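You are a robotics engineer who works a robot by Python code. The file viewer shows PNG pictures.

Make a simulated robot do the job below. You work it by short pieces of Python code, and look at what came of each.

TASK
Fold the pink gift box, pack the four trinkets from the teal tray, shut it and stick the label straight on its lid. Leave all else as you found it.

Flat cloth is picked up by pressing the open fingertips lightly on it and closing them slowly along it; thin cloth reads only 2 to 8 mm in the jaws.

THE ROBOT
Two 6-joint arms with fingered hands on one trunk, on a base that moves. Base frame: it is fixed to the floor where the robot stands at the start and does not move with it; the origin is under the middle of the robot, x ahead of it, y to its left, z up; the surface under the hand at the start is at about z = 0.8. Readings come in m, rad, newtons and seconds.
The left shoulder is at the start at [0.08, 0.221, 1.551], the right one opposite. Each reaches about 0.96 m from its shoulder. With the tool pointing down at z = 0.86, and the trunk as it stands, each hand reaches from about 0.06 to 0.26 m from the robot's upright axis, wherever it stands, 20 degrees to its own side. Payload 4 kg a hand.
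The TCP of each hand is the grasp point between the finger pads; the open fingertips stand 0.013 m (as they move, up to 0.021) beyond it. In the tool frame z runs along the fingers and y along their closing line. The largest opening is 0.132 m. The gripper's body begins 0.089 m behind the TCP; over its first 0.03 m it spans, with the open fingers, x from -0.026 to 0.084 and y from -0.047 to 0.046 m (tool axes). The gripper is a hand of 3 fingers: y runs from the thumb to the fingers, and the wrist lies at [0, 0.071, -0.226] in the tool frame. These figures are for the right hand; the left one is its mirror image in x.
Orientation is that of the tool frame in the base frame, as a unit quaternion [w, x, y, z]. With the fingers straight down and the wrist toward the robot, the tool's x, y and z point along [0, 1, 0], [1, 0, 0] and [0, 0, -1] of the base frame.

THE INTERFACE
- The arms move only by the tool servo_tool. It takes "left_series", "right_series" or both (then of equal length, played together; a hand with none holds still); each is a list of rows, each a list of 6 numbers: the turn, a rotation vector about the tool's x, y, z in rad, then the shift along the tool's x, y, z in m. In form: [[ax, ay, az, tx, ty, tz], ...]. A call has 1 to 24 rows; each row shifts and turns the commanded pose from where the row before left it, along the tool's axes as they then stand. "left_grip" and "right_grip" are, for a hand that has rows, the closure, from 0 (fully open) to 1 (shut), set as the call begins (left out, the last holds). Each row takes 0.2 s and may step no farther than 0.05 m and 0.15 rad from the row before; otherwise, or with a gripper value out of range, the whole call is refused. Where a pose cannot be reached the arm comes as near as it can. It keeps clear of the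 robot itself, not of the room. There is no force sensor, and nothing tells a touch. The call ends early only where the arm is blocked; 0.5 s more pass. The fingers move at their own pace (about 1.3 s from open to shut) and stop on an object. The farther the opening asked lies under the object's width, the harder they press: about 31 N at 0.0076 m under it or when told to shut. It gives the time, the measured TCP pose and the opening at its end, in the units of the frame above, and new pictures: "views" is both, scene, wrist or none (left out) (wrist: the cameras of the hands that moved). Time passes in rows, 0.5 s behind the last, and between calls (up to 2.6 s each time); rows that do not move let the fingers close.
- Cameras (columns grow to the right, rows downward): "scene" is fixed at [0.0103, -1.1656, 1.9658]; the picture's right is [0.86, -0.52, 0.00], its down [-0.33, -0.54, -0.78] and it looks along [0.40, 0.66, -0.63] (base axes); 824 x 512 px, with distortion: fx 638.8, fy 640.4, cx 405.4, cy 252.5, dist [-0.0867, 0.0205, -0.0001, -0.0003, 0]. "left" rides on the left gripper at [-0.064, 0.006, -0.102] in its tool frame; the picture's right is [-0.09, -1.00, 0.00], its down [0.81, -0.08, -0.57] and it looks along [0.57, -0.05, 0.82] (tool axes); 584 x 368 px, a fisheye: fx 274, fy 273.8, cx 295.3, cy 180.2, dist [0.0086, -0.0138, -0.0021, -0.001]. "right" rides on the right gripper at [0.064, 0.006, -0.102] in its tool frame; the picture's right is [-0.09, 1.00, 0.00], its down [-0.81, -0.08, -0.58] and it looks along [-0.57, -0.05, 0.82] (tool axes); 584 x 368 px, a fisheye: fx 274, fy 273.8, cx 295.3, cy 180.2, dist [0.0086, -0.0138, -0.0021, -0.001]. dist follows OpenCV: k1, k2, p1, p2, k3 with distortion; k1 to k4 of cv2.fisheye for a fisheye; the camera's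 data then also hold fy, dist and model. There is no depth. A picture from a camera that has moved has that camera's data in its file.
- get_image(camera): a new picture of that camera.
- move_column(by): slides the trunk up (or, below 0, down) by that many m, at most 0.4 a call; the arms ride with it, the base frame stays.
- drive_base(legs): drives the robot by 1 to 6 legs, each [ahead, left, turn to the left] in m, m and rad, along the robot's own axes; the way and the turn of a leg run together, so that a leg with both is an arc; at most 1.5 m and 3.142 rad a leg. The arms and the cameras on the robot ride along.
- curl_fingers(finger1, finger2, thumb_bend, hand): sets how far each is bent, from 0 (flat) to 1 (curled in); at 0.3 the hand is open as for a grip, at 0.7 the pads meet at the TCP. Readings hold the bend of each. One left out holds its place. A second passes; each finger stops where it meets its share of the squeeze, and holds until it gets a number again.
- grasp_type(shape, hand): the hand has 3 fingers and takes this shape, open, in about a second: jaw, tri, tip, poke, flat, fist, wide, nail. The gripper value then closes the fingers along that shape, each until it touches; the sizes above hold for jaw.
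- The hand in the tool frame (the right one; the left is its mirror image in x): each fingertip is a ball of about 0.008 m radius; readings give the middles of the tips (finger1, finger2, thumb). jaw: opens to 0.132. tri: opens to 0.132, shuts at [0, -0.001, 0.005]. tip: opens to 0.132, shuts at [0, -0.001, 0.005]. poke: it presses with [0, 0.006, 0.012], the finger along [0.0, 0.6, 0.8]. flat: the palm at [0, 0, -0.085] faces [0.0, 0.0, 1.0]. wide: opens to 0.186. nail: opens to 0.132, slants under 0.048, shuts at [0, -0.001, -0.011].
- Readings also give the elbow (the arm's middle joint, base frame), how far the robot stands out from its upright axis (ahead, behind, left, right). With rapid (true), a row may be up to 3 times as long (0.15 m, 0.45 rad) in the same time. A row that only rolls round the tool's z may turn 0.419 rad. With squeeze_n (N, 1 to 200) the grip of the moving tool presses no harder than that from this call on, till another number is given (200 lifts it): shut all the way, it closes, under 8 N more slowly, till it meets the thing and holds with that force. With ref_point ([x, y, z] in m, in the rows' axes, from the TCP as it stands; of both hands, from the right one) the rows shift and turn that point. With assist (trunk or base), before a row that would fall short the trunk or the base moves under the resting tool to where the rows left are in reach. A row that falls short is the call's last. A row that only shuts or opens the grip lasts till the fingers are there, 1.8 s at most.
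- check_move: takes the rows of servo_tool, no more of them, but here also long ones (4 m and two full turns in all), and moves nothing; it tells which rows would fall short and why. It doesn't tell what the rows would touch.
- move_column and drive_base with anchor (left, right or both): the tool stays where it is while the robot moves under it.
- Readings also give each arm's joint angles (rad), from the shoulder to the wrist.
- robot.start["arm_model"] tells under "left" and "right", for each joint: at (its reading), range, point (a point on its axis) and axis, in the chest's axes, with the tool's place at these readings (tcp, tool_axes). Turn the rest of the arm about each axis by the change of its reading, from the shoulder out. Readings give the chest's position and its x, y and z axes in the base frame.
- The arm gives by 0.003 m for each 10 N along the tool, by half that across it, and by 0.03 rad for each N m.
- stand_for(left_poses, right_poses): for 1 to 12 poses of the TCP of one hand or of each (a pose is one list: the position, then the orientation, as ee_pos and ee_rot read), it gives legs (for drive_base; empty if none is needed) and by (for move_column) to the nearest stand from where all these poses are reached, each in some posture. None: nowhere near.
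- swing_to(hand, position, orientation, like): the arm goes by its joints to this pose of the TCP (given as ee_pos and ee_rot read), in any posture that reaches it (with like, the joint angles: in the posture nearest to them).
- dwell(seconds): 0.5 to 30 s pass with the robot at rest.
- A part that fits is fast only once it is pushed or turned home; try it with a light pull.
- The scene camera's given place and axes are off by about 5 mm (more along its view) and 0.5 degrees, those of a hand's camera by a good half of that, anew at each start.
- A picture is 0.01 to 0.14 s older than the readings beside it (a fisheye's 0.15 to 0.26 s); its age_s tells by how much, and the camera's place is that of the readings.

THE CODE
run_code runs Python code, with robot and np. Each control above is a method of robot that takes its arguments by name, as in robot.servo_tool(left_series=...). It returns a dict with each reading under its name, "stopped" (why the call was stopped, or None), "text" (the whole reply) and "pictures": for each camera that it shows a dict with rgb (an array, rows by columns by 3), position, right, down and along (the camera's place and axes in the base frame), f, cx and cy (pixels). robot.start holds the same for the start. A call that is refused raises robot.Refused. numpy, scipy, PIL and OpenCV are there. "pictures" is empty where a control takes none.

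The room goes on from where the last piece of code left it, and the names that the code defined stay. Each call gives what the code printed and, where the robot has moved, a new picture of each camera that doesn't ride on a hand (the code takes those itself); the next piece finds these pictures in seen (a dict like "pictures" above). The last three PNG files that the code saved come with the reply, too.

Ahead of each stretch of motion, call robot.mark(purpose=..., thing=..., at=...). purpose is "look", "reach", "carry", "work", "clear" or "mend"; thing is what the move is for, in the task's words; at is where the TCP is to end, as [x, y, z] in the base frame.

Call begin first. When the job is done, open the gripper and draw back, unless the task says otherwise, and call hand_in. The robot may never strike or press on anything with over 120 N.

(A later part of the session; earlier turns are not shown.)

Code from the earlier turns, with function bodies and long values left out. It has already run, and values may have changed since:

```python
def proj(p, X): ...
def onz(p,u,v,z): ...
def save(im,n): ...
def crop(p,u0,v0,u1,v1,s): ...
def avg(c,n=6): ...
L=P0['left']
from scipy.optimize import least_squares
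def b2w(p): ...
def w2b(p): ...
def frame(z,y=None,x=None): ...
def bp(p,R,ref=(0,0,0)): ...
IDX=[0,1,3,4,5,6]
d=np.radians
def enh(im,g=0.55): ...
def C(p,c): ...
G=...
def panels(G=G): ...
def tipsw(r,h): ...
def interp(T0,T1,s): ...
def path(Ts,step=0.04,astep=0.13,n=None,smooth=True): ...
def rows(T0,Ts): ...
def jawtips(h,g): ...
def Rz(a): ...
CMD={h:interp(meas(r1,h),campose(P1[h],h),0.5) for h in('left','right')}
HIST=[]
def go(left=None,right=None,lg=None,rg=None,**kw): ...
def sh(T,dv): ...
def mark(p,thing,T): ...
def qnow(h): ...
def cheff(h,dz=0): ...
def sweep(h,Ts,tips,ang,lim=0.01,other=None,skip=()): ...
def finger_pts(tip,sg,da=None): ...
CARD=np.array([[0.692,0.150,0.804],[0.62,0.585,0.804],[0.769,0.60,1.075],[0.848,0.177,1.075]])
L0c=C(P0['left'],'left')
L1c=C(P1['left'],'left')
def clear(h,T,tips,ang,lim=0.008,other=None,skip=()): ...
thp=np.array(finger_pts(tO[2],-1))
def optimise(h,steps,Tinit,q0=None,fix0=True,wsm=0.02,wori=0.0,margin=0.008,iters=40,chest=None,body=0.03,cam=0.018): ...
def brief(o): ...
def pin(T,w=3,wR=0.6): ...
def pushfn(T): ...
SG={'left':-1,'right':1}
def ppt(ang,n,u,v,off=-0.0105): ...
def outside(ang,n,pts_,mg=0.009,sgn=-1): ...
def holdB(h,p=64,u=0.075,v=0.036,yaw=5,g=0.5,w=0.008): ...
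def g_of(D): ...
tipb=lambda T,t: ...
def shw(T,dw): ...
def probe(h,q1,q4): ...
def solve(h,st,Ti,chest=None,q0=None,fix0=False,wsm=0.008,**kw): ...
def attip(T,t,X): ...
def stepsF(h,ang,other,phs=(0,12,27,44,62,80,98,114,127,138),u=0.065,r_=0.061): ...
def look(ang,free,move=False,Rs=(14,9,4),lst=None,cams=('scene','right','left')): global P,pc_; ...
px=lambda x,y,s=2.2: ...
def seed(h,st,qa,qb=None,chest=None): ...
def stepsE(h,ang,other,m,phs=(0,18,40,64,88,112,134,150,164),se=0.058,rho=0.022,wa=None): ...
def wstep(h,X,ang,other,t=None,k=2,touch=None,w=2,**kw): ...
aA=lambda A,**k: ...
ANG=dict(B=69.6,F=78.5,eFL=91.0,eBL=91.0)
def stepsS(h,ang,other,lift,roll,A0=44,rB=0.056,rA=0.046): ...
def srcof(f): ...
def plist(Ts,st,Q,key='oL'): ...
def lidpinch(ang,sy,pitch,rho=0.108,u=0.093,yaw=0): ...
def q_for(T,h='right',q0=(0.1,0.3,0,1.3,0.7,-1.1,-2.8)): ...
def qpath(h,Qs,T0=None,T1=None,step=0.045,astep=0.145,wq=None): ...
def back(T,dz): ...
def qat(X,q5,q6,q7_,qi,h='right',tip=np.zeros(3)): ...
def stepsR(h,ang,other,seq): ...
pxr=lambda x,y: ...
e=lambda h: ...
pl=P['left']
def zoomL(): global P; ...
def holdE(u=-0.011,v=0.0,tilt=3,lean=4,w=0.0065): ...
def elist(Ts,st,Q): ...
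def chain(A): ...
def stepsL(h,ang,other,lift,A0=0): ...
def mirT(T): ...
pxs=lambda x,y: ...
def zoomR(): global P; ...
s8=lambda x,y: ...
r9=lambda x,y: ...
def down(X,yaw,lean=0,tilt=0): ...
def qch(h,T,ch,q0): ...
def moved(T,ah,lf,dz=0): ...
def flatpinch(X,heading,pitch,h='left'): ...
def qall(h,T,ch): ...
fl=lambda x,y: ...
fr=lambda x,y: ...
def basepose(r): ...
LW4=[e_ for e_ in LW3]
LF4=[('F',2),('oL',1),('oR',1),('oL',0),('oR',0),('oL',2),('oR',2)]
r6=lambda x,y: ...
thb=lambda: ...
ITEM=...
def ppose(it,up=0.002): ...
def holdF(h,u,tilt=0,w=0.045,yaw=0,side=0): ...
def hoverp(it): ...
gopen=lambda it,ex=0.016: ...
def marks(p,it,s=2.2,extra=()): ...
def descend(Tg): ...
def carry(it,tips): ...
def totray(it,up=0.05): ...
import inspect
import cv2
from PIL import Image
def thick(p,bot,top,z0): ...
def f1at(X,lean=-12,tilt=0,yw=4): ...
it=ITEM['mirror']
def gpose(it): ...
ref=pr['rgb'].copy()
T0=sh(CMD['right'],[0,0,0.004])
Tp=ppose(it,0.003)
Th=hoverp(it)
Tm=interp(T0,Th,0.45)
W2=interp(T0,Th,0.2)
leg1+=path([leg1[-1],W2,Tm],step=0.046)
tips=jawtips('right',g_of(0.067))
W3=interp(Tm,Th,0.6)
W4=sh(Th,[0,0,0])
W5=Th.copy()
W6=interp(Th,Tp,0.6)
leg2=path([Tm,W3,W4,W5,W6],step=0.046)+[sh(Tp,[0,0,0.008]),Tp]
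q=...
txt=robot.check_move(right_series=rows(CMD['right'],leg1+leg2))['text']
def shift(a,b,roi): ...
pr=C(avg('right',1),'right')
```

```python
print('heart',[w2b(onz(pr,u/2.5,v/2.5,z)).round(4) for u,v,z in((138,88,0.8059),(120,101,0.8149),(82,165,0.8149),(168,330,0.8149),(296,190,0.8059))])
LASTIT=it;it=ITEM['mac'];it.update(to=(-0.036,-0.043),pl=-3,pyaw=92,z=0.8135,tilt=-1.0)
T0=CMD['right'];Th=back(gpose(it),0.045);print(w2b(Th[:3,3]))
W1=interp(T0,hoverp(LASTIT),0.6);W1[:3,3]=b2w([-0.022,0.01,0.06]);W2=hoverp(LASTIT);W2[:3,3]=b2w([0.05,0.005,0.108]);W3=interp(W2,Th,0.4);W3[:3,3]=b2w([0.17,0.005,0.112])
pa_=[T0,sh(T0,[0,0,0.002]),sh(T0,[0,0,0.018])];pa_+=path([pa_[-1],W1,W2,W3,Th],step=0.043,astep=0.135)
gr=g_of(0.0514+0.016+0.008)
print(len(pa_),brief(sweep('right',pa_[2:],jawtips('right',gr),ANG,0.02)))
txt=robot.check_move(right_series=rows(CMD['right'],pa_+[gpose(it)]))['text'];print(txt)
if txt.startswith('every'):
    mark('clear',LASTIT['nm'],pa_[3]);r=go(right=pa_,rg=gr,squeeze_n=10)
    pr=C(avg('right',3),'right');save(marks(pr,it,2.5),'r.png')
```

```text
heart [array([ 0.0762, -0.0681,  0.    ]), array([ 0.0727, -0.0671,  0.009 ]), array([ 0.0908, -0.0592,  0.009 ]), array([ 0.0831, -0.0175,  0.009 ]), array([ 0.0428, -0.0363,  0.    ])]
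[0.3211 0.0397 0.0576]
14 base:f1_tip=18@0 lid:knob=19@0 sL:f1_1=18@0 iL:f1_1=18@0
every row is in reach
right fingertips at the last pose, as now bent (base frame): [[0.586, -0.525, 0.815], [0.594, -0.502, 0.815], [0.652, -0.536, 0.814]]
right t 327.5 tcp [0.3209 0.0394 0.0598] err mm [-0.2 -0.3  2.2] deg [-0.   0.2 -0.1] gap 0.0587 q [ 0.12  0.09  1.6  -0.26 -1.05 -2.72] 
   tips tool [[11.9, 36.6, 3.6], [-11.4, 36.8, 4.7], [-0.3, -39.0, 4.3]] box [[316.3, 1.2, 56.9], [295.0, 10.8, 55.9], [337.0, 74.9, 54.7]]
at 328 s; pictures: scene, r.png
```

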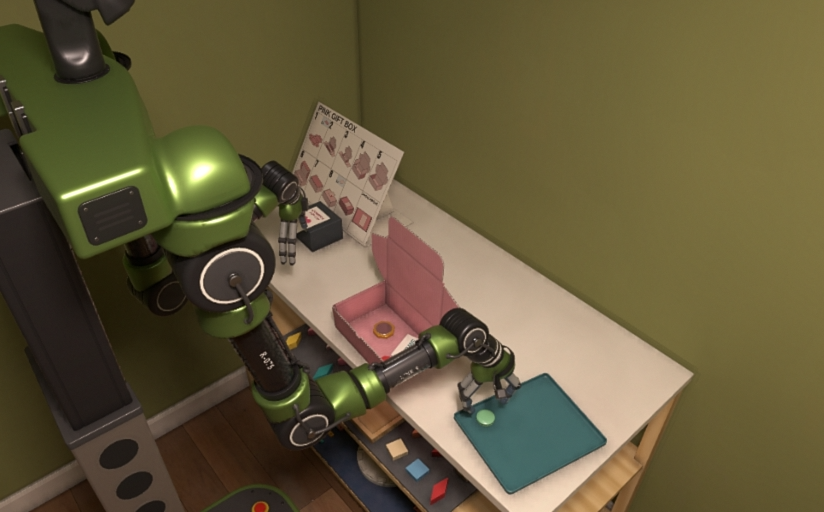

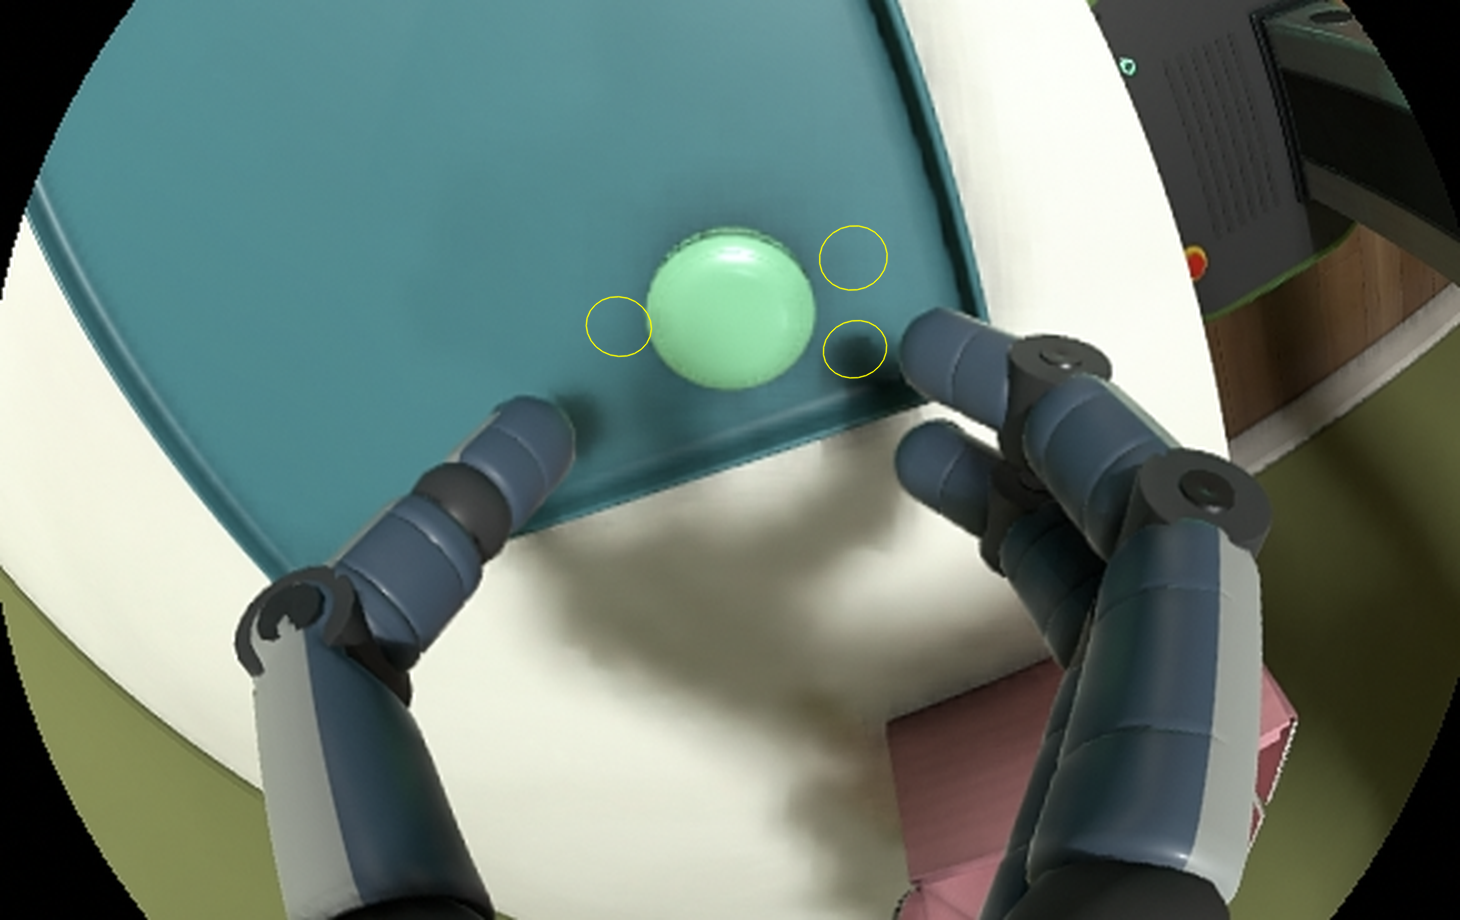

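```python
pts=[(647,308),(815,312),(731,389),(730,237),(672,365),(792,367),(672,255),(790,256)]
Vm=np.array([onz(pr,(u+.5)/2.5-.5,(v+.5)/2.5-.5,0.8175) for u,v in pts])
so=least_squares(lambda x:np.hypot(*(Vm[:,:2]-x[:2]).T)-x[2],[0.62,-0.525,0.02]);print(so.x,so.fun*1000)
it.update(X=tuple(so.x[:2]),to=(-0.006,-0.038),z=0.8125,tilt=-0.5,wd=2*so.x[2])
Tg=gpose(it);g1=g_of(it['wd']+0.016+0.009)
print(brief(sweep('right',descend(Tg),jawtips('right',g1),ANG,0.02)))
mark('reach',it['nm'],Tg)
r=go(right=descend(Tg),rg=g1);print(tipsw(r,'right'))
pr=C(avg('right',2),'right');save(crop(pr,150,70,450,280,3),'r.png')
```

```text
[ 0.6195 -0.5267  0.0197] [ 0.057  -0.1908  0.0276 -0.4243 -0.3514  0.3082  0.4753  0.0983]
tray:f1_tip=-7@2 table:f1_tip=1@3
right t 328.8 tcp [0.3206 0.04   0.0139] err mm [-2.   0.3  2.3] deg [-0.2 -0.  -0.1] gap 0.0462 q [ 0.12  0.09  1.45 -0.29 -0.91 -2.68] 
   tips tool [[12.8, 30.6, 5.3], [-11.7, 30.9, 6.4], [-0.3, -32.8, 3.8]] box [[319.3, 6.8, 9.0], [296.9, 16.8, 7.8], [334.1, 69.8, 9.7]]
[[ 0.5865 -0.5262  0.8149]
 [ 0.5946 -0.5031  0.8137]
 [ 0.6506 -0.5357  0.8156]]
at 329 s; pictures: scene, r.png
```

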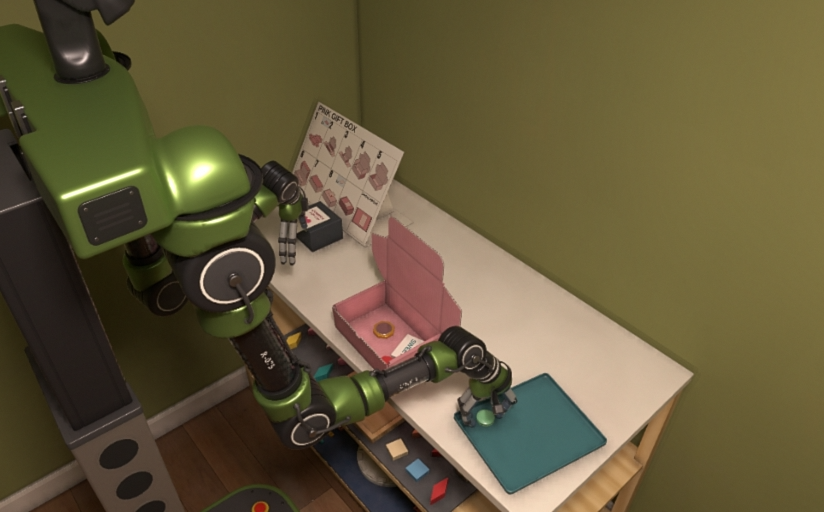

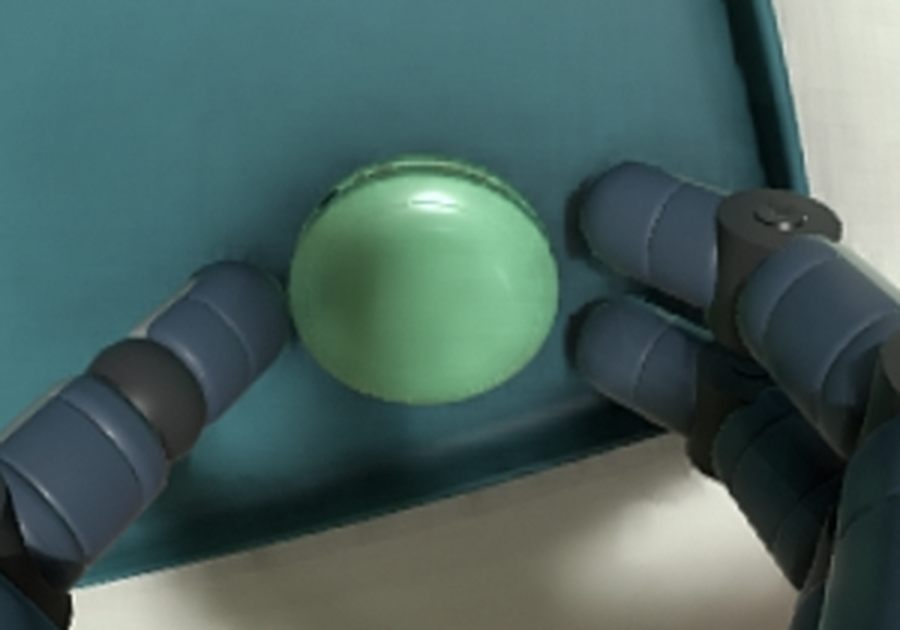

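```python
T=CMD['right'].copy()
r=go(right=[T]*5+[sh(T,[0,0,-0.0015])],rg=1.0,squeeze_n=2.5);print(tipsw(r,'right'))
pr=C(avg('right',1),'right');ref=pr['rgb'].copy()
T0=sh(CMD['right'],[0,0,0.003]);Tp=ppose(it,0.003);Th=hoverp(it)
Tm=interp(T0,Th,0.45);Tm[:3,3]=b2w([0.22,-0.005,0.055])
leg1=[sh(T0,[0,0,0.010]),sh(T0,[-0.008,0,0.028])];leg1+=path([leg1[-1],Tm],step=0.04,astep=0.13)
tips=jawtips('right',g_of(0.054))
W3=interp(Tm,Th,0.6);W3[:3,3]=b2w([0.172,-0.02,0.108]);W4=Th.copy();W4[:3,3]=b2w([0.09,-0.03,0.120]);W5=Th.copy();W5[:3,3]=b2w([0.018,-0.036,0.095]);W6=interp(Th,Tp,0.6);W6[:3,3]=b2w([it['to'][0]+0.002,it['to'][1],0.048])
leg2=path([Tm,W3,W4,W5,W6],step=0.044)+[sh(Tp,[0,0,0.012]),Tp]
print(len(leg1),len(leg2),brief(sweep('right',leg1[2:]+leg2,tips,ANG,0.025)))
txt=robot.check_move(right_series=rows(CMD['right'],leg1+leg2))['text'];print(txt)
a=crop(pr,150,70,450,280,3)
if txt.startswith('every') and 0.030<r['right_finger_gap']<0.041:
    mark('carry',it['nm'],Tp)
    r=go(right=leg1)
    pr=C(avg('right',1),'right');a=np.hstack([a,crop(pr,150,70,450,280,3)])
save(a,'r.png')
```

```text
right t 330.7 tcp [0.3223 0.0411 0.0118] err mm [-0.3  1.5  1.7] deg [-0.1  0.  -0.1] gap 0.0334 q [ 0.13  0.09  1.45 -0.29 -0.91 -2.68] 
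   tips tool [[11.4, 25.3, 5.4], [-12.1, 24.0, 5.5], [-0.5, -27.0, 4.3]] box [[321.9, 13.3, 6.7], [301.2, 24.4, 6.5], [333.2, 65.8, 7.2]]
[[ 0.5933 -0.5283  0.8126]
 [ 0.6026 -0.5067  0.8124]
 [ 0.6465 -0.5351  0.8131]]
6 10 tray:f1_tip=23@0 F:f1_1=13@11 base:f1_tip=1@13 table:f1_tip=3@13
every row is in reach
right fingertips at the last pose, as now bent (base frame): [[0.5, -0.182, 0.816], [0.524, -0.18, 0.816], [0.518, -0.232, 0.818]]
right t 332.6 tcp [ 0.219  -0.0041  0.0551] err mm [-1.   0.9  0.1] deg [0.1 0.1 0.2] gap 0.0334 q [-0.17 -0.03  1.71 -0.59 -1.25 -1.98] 
   tips tool [[11.4, 25.3, 5.4], [-11.4, 23.4, 5.3], [-0.5, -27.0, 4.3]] box [[207.7, -29.0, 47.9], [193.8, -11.0, 50.6], [238.4, 14.9, 51.5]]
at 333 s; pictures: scene, r.png
```

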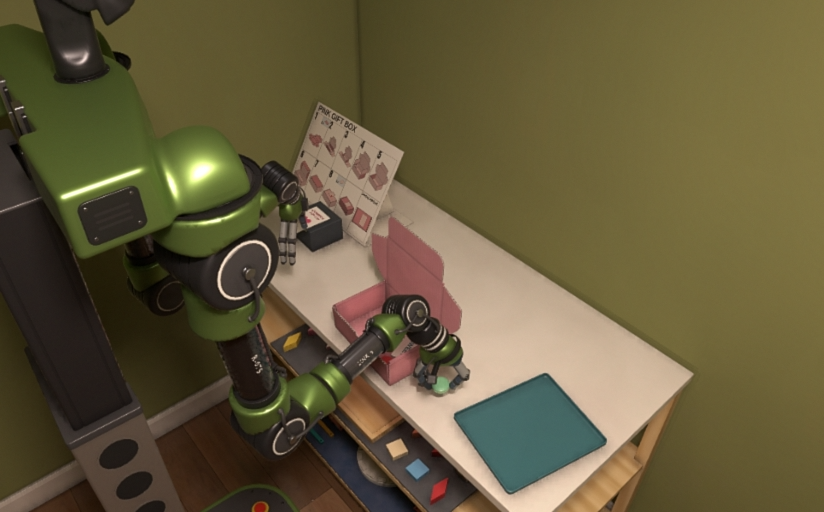

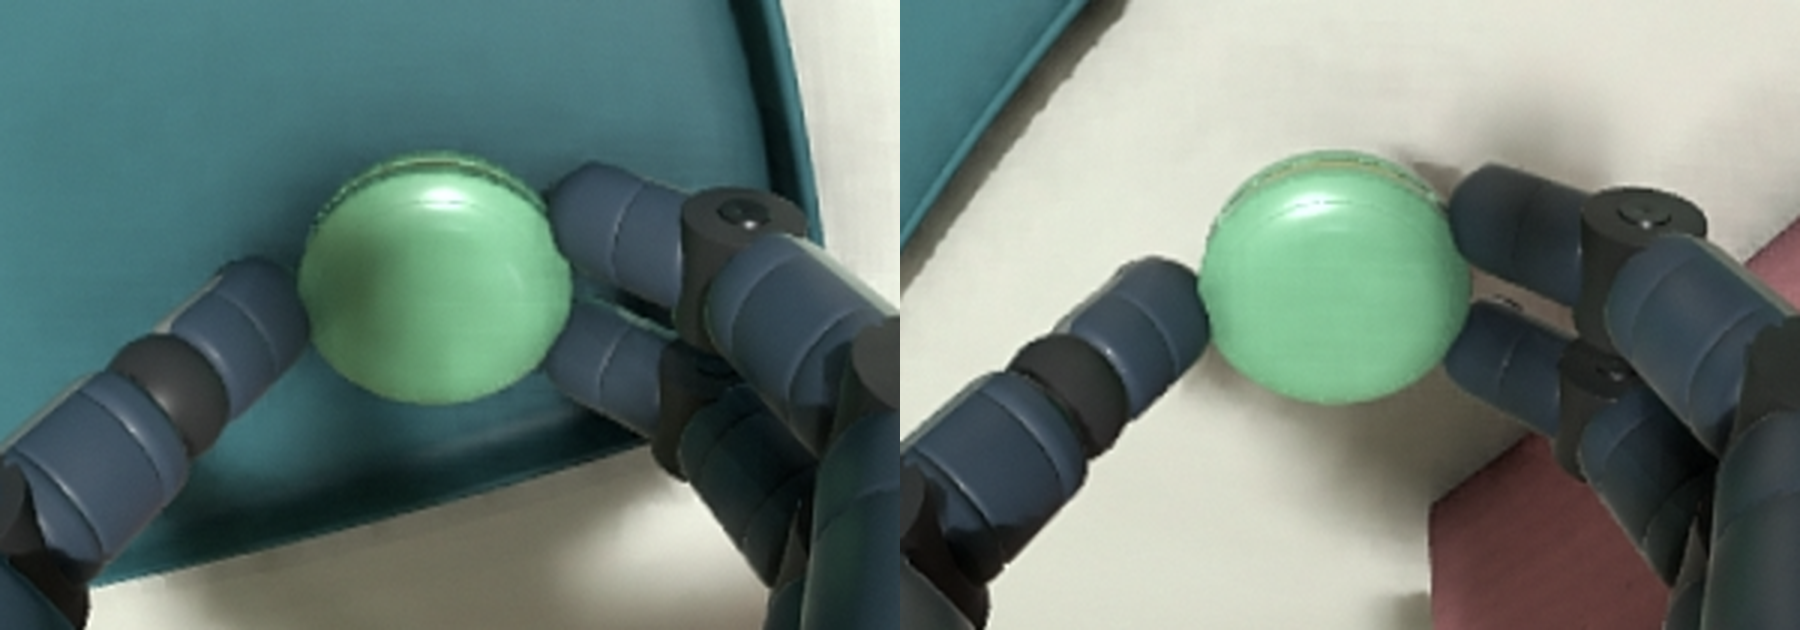

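```python
r=go(right=leg2)
pr=C(avg('right',1),'right');save(enh(crop(pr,0,0,584,368,2.5),0.8),'r.png')
```

```text
right t 335.6 tcp [-0.0081 -0.0382  0.0167] err mm [-2.1  0.1  2.1] deg [-0.4  0.1 -0. ] gap 0.0334 q [-0.68  0.39  1.05 -0.57 -1.85 -0.91] 
   tips tool [[11.4, 25.3, 5.4], [-11.4, 23.4, 5.3], [-0.5, -27.0, 4.3]] box [[-33.0, -50.2, 10.8], [-31.9, -27.3, 12.0], [18.8, -36.5, 12.4]]
at 336 s; pictures: scene, r.png
```

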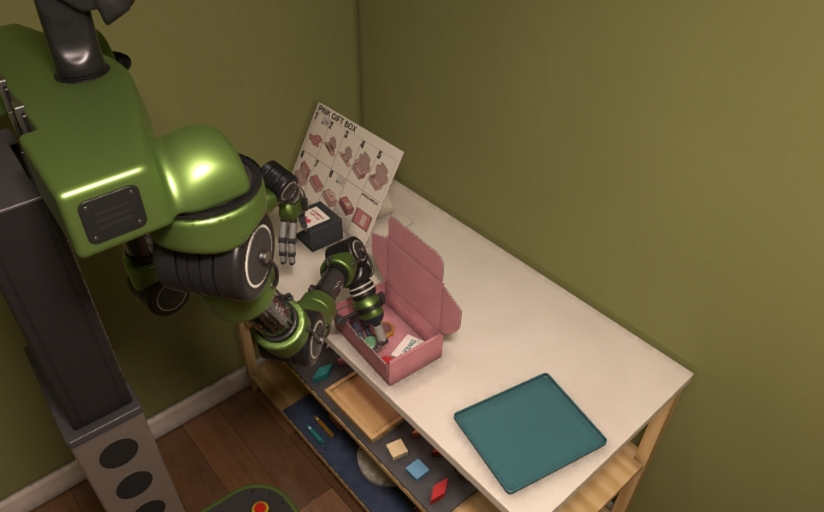

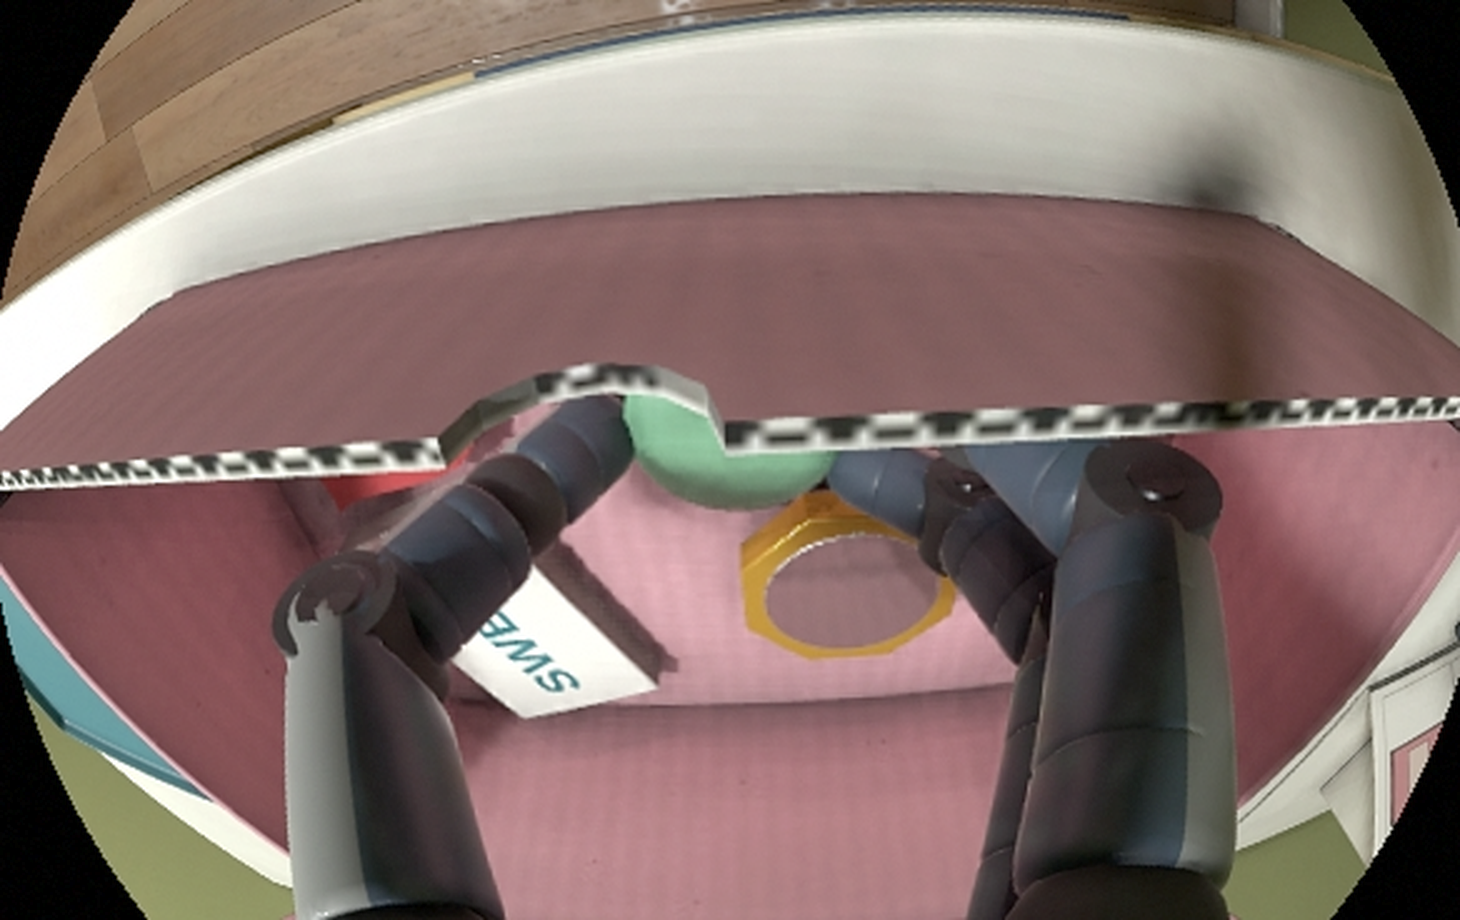

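```python
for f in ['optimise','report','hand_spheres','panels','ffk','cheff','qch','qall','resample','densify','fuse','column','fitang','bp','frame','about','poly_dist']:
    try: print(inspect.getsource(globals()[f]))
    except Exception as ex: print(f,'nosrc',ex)
for n in('lid','tuck','wR','F','iR'): print(n,np.array(panels(G)[n][2]).round(4).tolist())
print(LW4,LF4)
cs=[(np.linalg.norm(C(H_[1]['left'],'left')['position']-CARD.mean(0)),i) for i,H_ in enumerate(HIST) if 'left' in H_[1] and (proj(C(H_[1]['left'],'left'),CARD)>0).all() and (proj(C(H_[1]['left'],'left'),CARD)<[584,368]).all()];print(sorted(cs)[:5])
ims=[crop(p,0,0,584,368,1.6) for p in(L0c,L1c,L,pl)]
save(np.vstack([np.hstack(ims[:2]),np.hstack(ims[2:])]),'m.png')
```

```text
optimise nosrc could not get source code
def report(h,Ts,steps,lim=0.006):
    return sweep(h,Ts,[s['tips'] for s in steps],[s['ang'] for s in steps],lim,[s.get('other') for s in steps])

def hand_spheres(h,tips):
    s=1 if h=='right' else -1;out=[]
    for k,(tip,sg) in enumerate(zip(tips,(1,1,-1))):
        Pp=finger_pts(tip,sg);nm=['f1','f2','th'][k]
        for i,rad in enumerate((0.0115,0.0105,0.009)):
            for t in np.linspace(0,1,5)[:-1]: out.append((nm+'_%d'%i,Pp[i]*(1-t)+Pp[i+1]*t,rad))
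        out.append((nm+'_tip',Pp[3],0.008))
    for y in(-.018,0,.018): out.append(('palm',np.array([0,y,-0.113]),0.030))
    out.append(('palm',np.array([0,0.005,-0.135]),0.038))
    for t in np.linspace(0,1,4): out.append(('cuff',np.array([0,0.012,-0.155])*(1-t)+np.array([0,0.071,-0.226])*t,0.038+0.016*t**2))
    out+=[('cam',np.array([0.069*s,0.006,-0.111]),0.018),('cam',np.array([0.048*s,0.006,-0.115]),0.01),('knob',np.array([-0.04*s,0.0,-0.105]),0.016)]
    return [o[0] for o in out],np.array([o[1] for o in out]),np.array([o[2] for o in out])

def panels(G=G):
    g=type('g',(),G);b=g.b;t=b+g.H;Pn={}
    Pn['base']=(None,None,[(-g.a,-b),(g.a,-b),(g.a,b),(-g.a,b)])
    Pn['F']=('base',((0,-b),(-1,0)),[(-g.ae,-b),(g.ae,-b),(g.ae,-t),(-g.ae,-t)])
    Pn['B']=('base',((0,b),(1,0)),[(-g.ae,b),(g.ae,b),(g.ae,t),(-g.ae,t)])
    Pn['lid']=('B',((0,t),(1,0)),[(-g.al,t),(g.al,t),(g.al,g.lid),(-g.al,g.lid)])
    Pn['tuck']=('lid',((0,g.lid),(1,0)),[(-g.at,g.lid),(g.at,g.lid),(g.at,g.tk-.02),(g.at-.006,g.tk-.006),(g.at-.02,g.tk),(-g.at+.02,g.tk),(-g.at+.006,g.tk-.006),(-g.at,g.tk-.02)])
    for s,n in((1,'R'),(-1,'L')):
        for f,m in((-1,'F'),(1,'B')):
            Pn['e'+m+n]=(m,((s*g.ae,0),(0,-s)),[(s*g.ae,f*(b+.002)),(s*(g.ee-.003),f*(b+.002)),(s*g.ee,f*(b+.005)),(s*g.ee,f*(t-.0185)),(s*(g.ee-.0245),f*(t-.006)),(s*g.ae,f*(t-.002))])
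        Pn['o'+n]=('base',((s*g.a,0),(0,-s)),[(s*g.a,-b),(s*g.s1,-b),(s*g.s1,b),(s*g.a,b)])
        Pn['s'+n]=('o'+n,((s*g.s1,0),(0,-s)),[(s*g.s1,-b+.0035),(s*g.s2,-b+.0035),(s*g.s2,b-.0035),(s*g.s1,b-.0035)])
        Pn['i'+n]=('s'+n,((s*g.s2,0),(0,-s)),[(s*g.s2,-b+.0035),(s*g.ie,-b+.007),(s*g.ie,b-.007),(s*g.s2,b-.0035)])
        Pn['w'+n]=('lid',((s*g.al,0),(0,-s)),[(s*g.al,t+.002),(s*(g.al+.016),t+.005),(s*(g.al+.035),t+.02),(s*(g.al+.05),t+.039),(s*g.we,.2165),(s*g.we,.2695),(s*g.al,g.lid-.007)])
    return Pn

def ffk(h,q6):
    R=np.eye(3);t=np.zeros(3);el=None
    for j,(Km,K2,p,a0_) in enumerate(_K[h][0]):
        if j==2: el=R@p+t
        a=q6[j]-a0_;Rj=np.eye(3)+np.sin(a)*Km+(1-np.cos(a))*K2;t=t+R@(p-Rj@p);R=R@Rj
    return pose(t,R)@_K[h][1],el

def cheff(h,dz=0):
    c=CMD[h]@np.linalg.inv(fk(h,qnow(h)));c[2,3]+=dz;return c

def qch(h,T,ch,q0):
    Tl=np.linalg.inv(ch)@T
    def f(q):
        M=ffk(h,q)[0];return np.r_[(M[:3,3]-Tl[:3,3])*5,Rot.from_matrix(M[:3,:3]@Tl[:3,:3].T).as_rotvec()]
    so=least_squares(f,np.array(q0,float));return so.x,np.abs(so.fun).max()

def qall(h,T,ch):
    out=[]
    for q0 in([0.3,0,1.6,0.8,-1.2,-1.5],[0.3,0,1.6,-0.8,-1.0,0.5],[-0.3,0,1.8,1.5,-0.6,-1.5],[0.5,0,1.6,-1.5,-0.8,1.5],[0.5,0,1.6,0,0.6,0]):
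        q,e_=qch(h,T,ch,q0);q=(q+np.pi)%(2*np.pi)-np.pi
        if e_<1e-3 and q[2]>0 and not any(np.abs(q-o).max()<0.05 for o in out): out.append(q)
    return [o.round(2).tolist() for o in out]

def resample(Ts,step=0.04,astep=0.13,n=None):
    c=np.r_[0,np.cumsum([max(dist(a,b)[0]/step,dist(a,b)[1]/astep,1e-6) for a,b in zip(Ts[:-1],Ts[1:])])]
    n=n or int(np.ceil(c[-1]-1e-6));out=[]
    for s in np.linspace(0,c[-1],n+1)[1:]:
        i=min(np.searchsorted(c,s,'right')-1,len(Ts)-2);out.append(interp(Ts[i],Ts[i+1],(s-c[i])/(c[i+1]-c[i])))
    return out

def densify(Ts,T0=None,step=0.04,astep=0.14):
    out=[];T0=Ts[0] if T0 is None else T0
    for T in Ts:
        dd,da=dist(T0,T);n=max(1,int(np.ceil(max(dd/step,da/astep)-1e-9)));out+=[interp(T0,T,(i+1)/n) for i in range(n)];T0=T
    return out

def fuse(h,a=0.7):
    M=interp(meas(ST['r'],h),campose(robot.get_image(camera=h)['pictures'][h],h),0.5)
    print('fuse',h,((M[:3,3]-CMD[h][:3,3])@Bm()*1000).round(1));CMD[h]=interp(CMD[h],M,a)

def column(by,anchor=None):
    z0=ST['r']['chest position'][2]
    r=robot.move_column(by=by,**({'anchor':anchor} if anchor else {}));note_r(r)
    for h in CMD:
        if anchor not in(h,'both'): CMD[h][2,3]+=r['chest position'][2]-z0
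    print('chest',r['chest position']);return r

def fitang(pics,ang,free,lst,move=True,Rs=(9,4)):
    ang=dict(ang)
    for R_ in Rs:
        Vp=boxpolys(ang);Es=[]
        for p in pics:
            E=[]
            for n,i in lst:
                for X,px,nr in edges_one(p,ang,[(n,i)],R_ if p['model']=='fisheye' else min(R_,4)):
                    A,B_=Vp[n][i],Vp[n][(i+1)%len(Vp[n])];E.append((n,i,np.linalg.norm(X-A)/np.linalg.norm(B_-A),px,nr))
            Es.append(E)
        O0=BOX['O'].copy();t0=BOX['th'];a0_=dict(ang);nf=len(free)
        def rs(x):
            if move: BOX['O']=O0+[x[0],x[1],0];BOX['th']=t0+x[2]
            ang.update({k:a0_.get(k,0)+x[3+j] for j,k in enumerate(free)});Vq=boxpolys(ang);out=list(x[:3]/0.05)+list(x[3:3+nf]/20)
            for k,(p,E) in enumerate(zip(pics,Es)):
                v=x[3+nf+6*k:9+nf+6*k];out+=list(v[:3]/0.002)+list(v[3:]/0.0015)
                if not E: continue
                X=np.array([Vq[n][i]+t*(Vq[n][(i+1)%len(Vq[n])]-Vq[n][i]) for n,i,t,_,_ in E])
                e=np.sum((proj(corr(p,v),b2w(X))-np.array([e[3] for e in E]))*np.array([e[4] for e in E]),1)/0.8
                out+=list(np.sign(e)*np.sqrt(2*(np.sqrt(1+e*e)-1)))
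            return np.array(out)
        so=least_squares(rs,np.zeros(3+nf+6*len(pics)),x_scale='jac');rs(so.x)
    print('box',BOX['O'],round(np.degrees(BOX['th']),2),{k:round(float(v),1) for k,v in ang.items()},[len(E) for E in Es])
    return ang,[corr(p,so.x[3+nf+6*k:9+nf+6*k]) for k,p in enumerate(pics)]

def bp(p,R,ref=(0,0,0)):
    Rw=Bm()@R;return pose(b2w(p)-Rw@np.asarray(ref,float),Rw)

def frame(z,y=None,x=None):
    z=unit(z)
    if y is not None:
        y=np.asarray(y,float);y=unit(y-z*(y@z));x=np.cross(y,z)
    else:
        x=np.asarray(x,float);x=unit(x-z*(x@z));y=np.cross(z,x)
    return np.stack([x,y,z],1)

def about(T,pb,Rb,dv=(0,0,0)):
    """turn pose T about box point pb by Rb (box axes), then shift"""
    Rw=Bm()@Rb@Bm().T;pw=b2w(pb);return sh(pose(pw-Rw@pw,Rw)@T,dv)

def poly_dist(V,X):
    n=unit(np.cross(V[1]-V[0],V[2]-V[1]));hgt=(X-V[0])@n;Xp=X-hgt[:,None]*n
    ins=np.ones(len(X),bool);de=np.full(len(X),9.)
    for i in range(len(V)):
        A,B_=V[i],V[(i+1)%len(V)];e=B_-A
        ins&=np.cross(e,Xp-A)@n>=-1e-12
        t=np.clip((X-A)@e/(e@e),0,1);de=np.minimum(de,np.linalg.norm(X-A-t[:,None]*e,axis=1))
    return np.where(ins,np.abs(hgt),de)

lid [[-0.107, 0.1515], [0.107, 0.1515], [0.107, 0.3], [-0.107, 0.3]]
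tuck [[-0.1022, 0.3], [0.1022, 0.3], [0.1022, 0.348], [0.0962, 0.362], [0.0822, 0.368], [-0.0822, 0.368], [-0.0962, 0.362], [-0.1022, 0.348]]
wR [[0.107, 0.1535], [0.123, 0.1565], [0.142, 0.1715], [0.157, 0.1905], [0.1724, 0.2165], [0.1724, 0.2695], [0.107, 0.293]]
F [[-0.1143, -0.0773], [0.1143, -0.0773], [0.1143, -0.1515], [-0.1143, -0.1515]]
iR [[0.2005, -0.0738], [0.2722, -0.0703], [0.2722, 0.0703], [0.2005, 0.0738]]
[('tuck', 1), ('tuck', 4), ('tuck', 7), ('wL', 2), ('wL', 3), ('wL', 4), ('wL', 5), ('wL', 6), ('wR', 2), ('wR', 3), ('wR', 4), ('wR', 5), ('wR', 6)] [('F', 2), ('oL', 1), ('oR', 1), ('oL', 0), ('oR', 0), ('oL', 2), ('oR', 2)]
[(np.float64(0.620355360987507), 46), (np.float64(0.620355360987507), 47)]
at 336 s; pictures: m.png
```

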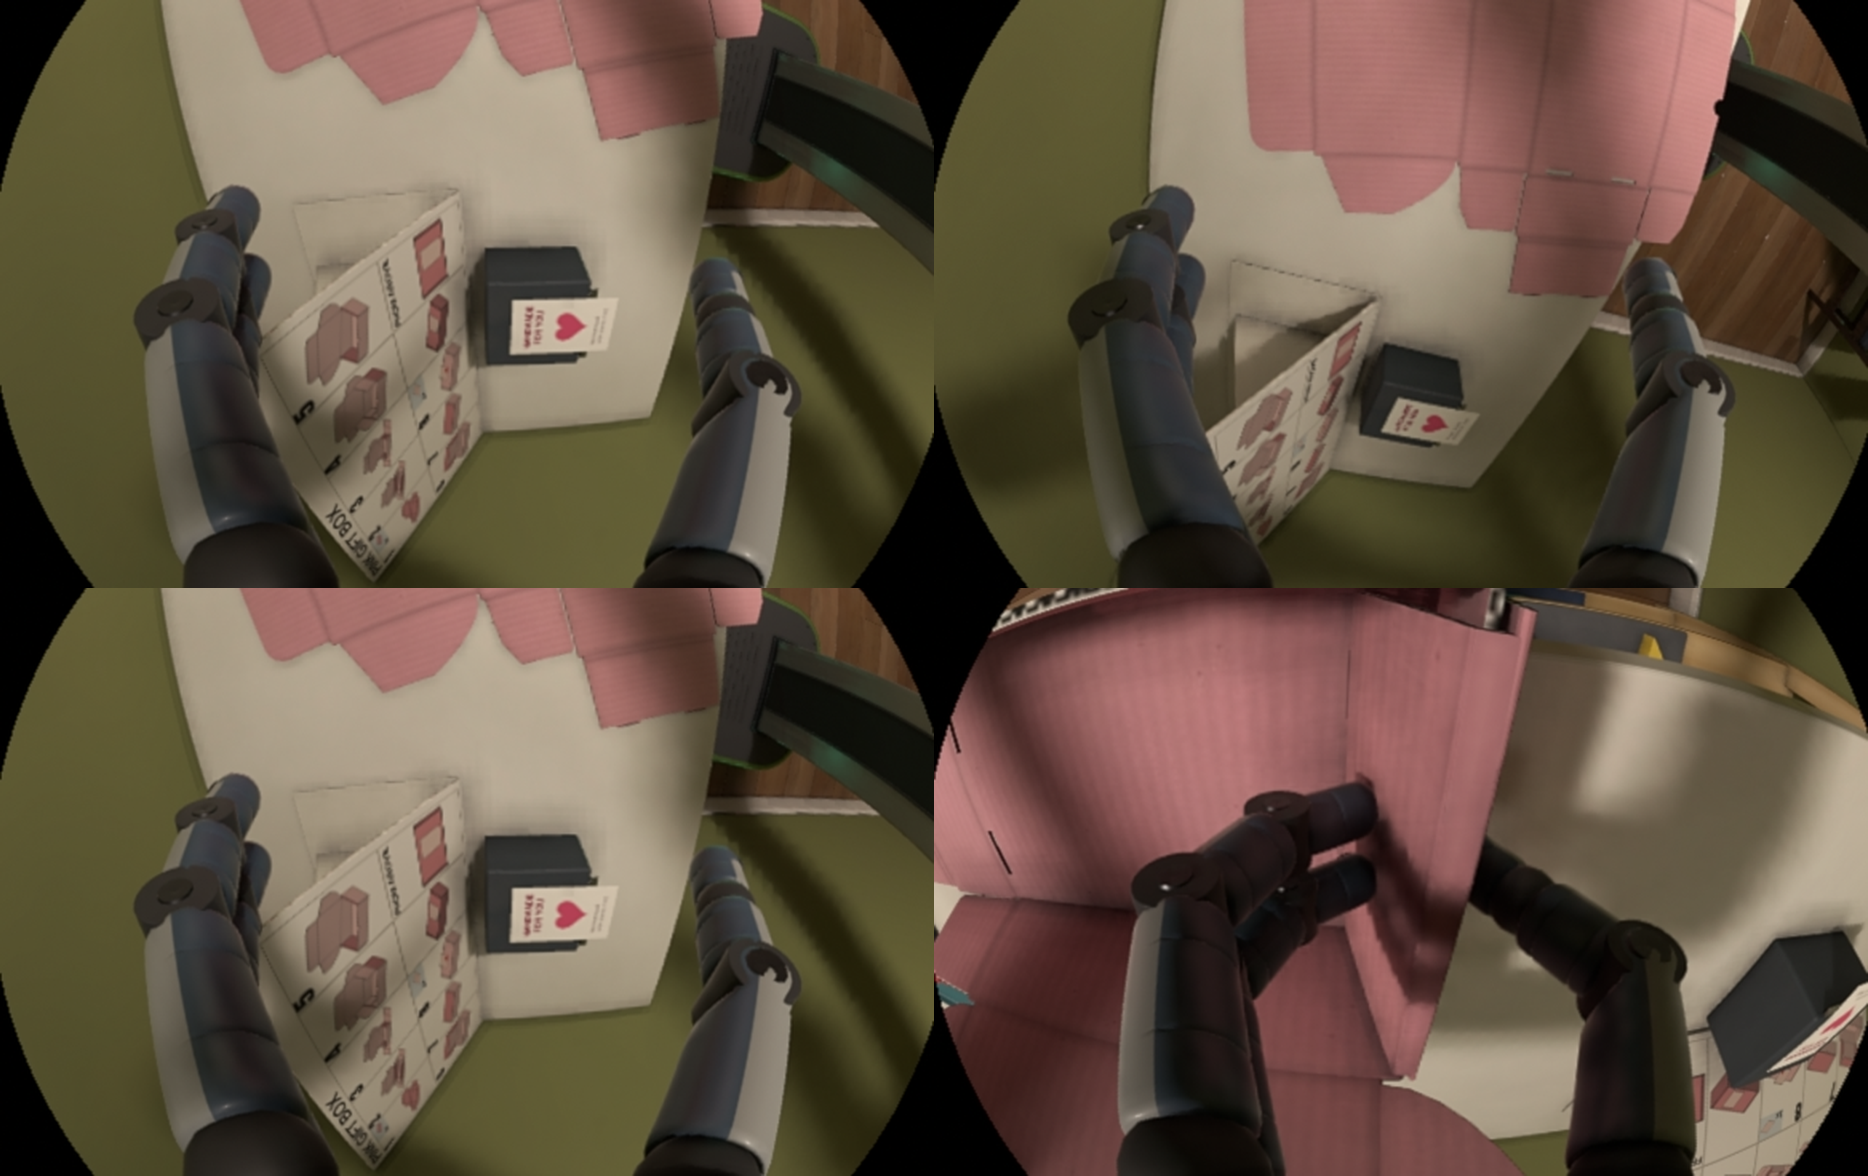

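```python
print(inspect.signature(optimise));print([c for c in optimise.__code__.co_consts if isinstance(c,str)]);
def allc(co):
    o=[c for c in co.co_consts if isinstance(c,(str,float))]
    for c in co.co_consts:
        if hasattr(c,'co_consts'): o+=allc(c)
    return o
print(allc(optimise.__code__));print(CARD)
def rect(p,Wd=900,Ht=700):
    a,b=np.meshgrid(np.linspace(-.05,1.05,Wd),np.linspace(-.05,1.05,Ht));Cc=CARD
    X=(Cc[0]*((1-a)*(1-b))[...,None]+Cc[1]*(a*(1-b))[...,None]+Cc[2]*(a*b)[...,None]+Cc[3]*((1-a)*b)[...,None]).reshape(-1,3)
    m=proj(p,X).reshape(Ht,Wd,2).astype(np.float32);return cv2.remap(p['rgb'],m[...,0],m[...,1],cv2.INTER_CUBIC)
best=[]
for i,H_ in enumerate(HIST):
    for c_ in('left','right'):
        if c_ in H_[1]:
            p=C(H_[1][c_],c_);m=proj(p,CARD)
            if (m>-150).all() and (m<[734,518]).all(): best.append((abs(cv2.contourArea(m.astype(np.float32))),i,c_))
best.sort(reverse=True);print(best[:12])
sel=[];
for a,i,c_ in best:
    if all(abs(i-j)>2 for _,j,_ in sel): sel.append((a,i,c_))
ims=[enh(rect(C(HIST[i][1][c_],c_)),0.8) for a,i,c_ in sel[:4]]
save(np.vstack([np.hstack(ims[:2]),np.hstack(ims[2:4])]),'m.png')
```

```text
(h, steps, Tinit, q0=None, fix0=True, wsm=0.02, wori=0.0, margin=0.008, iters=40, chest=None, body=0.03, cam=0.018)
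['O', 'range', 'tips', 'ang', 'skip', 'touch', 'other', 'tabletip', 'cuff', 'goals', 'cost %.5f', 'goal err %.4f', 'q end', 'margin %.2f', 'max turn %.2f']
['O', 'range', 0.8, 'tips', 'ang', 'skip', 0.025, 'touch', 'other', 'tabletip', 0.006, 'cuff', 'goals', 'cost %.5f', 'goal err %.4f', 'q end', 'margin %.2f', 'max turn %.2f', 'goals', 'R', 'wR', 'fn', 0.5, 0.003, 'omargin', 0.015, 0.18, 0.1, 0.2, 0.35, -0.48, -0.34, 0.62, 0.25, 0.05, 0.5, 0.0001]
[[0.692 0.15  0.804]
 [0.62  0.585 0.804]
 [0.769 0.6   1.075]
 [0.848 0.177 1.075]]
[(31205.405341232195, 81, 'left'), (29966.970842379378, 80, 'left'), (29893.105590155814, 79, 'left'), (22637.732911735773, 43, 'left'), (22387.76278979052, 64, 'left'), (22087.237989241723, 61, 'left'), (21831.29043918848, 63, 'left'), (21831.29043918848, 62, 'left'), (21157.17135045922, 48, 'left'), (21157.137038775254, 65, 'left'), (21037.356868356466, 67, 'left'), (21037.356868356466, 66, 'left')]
at 336 s; pictures: m.png
```

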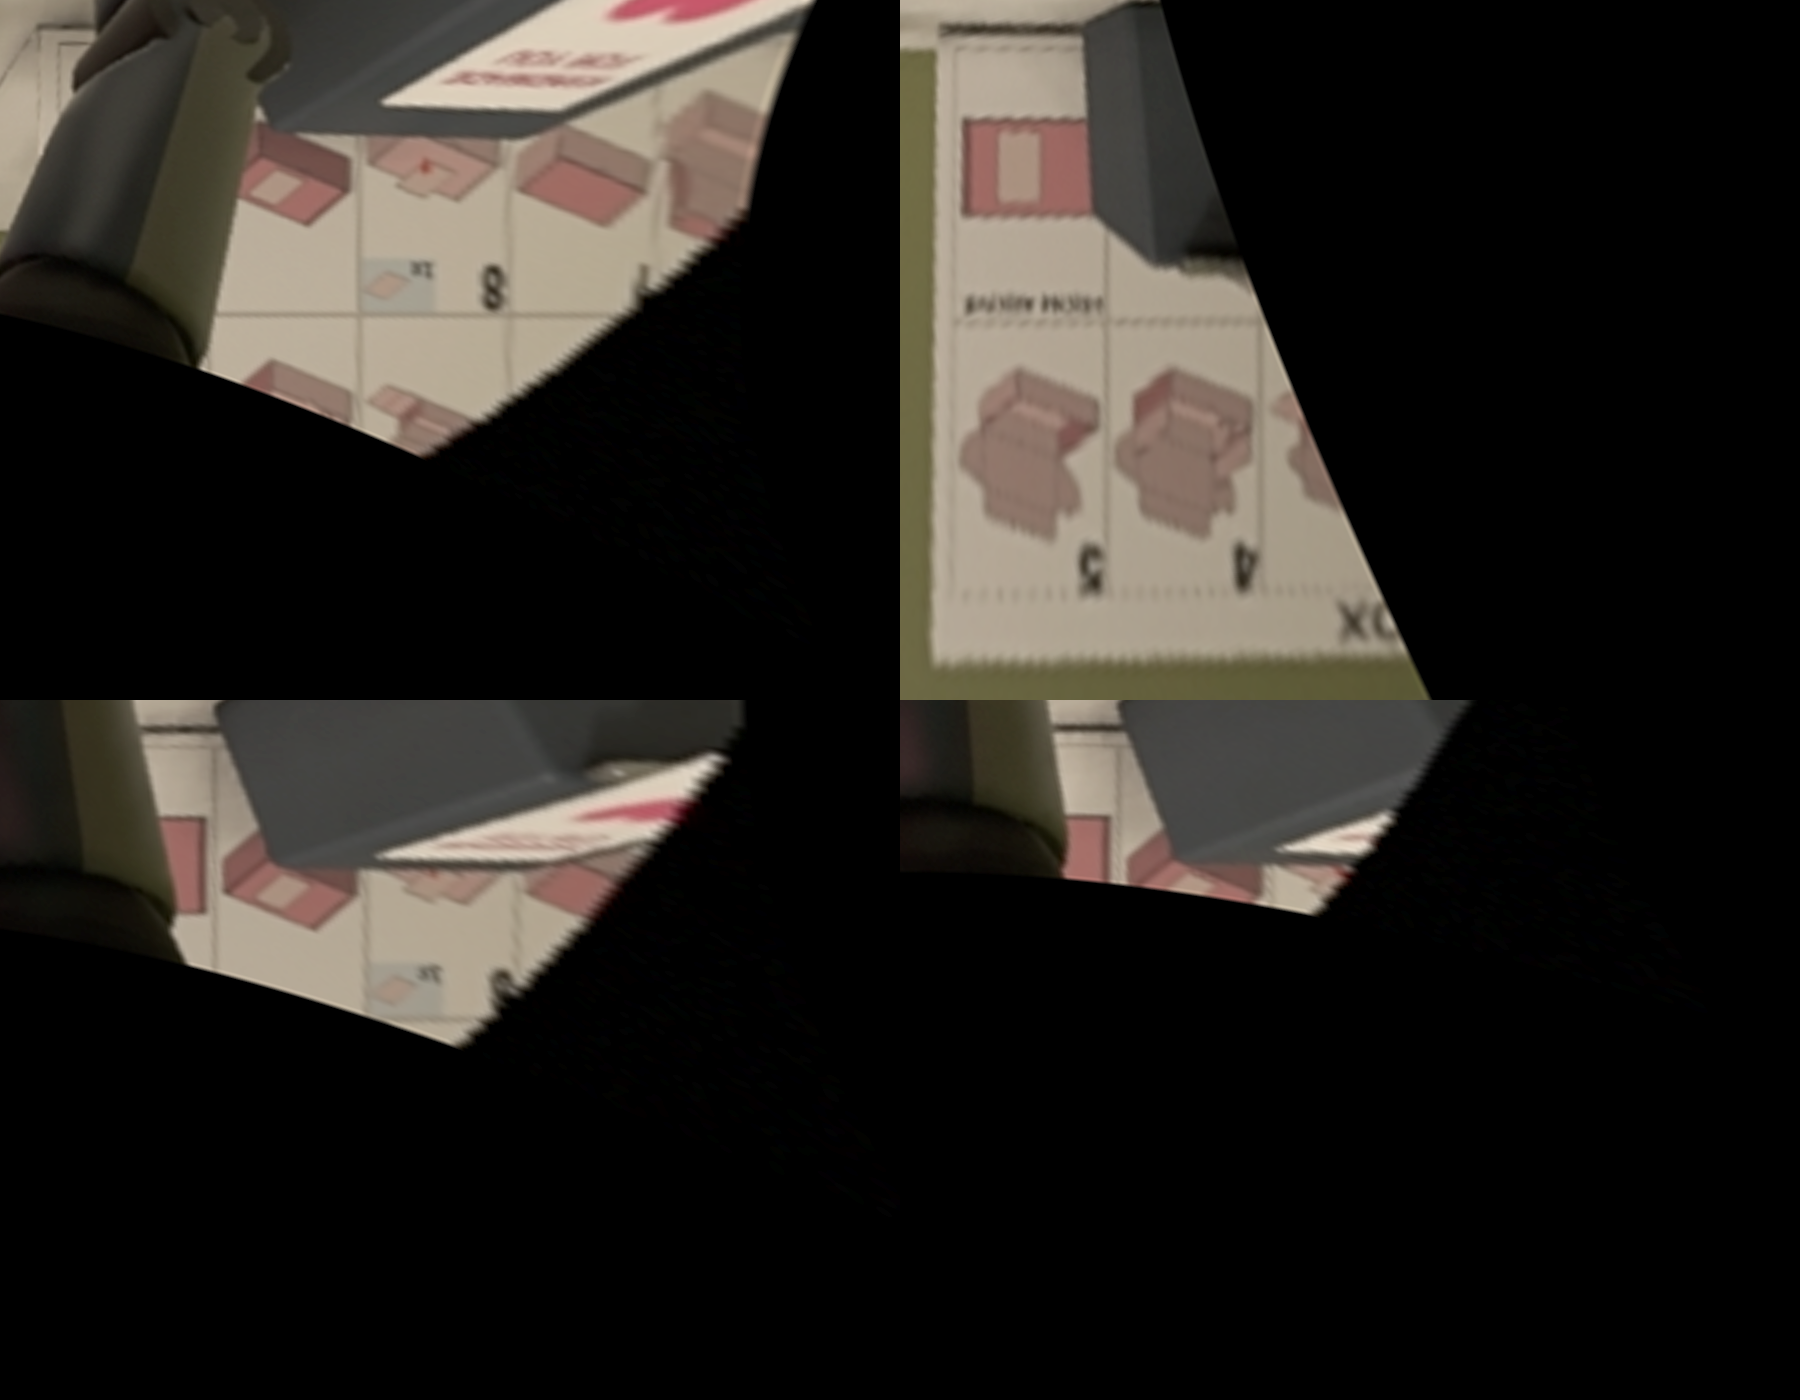

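```python
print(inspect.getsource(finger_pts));print(thp if 'thp' in globals() else None)
for tip in([0.012,0.074,0.005],[0.012,0.087,-0.002],[0.012,0.101,-0.013],[0.012,0.03,0.005]): print(finger_pts(np.array(tip),1).round(4).tolist())
def clampT(h,beta=45,u=0.104,w=0.032,yaw=0,zt=-0.002):
    s=SG[h];z=np.array([-s*np.cos(d(beta)),0,-np.sin(d(beta))]);return bp([s*u,0,w],Rz(yaw)@frame(z,y=[0,-1,0]),[0,0,zt])
wt=lambda h,y=0.087,z=-0.002:np.array([[.012*SG[h],y,z],[-.012*SG[h],y,z],[0,-y,z]])
print(SG)
for h in('left','right'):
    for beta in(30,40,50,60):
        T=clampT(h,beta);print(h,beta,qall(h,T,cheff(h)),brief(clear(h,T,wt(h),ANG,0.012)))
```

```text
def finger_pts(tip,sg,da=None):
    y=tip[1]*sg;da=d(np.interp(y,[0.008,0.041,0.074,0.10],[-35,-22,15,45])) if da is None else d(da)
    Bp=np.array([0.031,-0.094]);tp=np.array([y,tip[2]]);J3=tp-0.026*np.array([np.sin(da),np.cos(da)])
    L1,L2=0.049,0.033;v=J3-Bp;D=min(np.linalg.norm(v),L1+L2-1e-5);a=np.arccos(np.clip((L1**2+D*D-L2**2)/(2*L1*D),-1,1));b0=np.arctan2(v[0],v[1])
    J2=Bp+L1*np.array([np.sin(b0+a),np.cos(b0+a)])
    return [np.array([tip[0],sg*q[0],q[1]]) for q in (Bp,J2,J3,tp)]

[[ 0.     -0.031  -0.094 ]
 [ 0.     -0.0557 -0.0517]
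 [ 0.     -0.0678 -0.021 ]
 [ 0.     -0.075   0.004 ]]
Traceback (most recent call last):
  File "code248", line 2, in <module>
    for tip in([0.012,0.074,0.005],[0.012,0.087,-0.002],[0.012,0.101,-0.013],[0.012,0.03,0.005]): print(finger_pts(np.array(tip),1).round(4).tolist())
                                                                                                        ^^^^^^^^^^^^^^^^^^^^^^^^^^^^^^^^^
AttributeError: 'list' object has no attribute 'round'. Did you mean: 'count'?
at 336 s; pictures: none, as the robot has not moved
```

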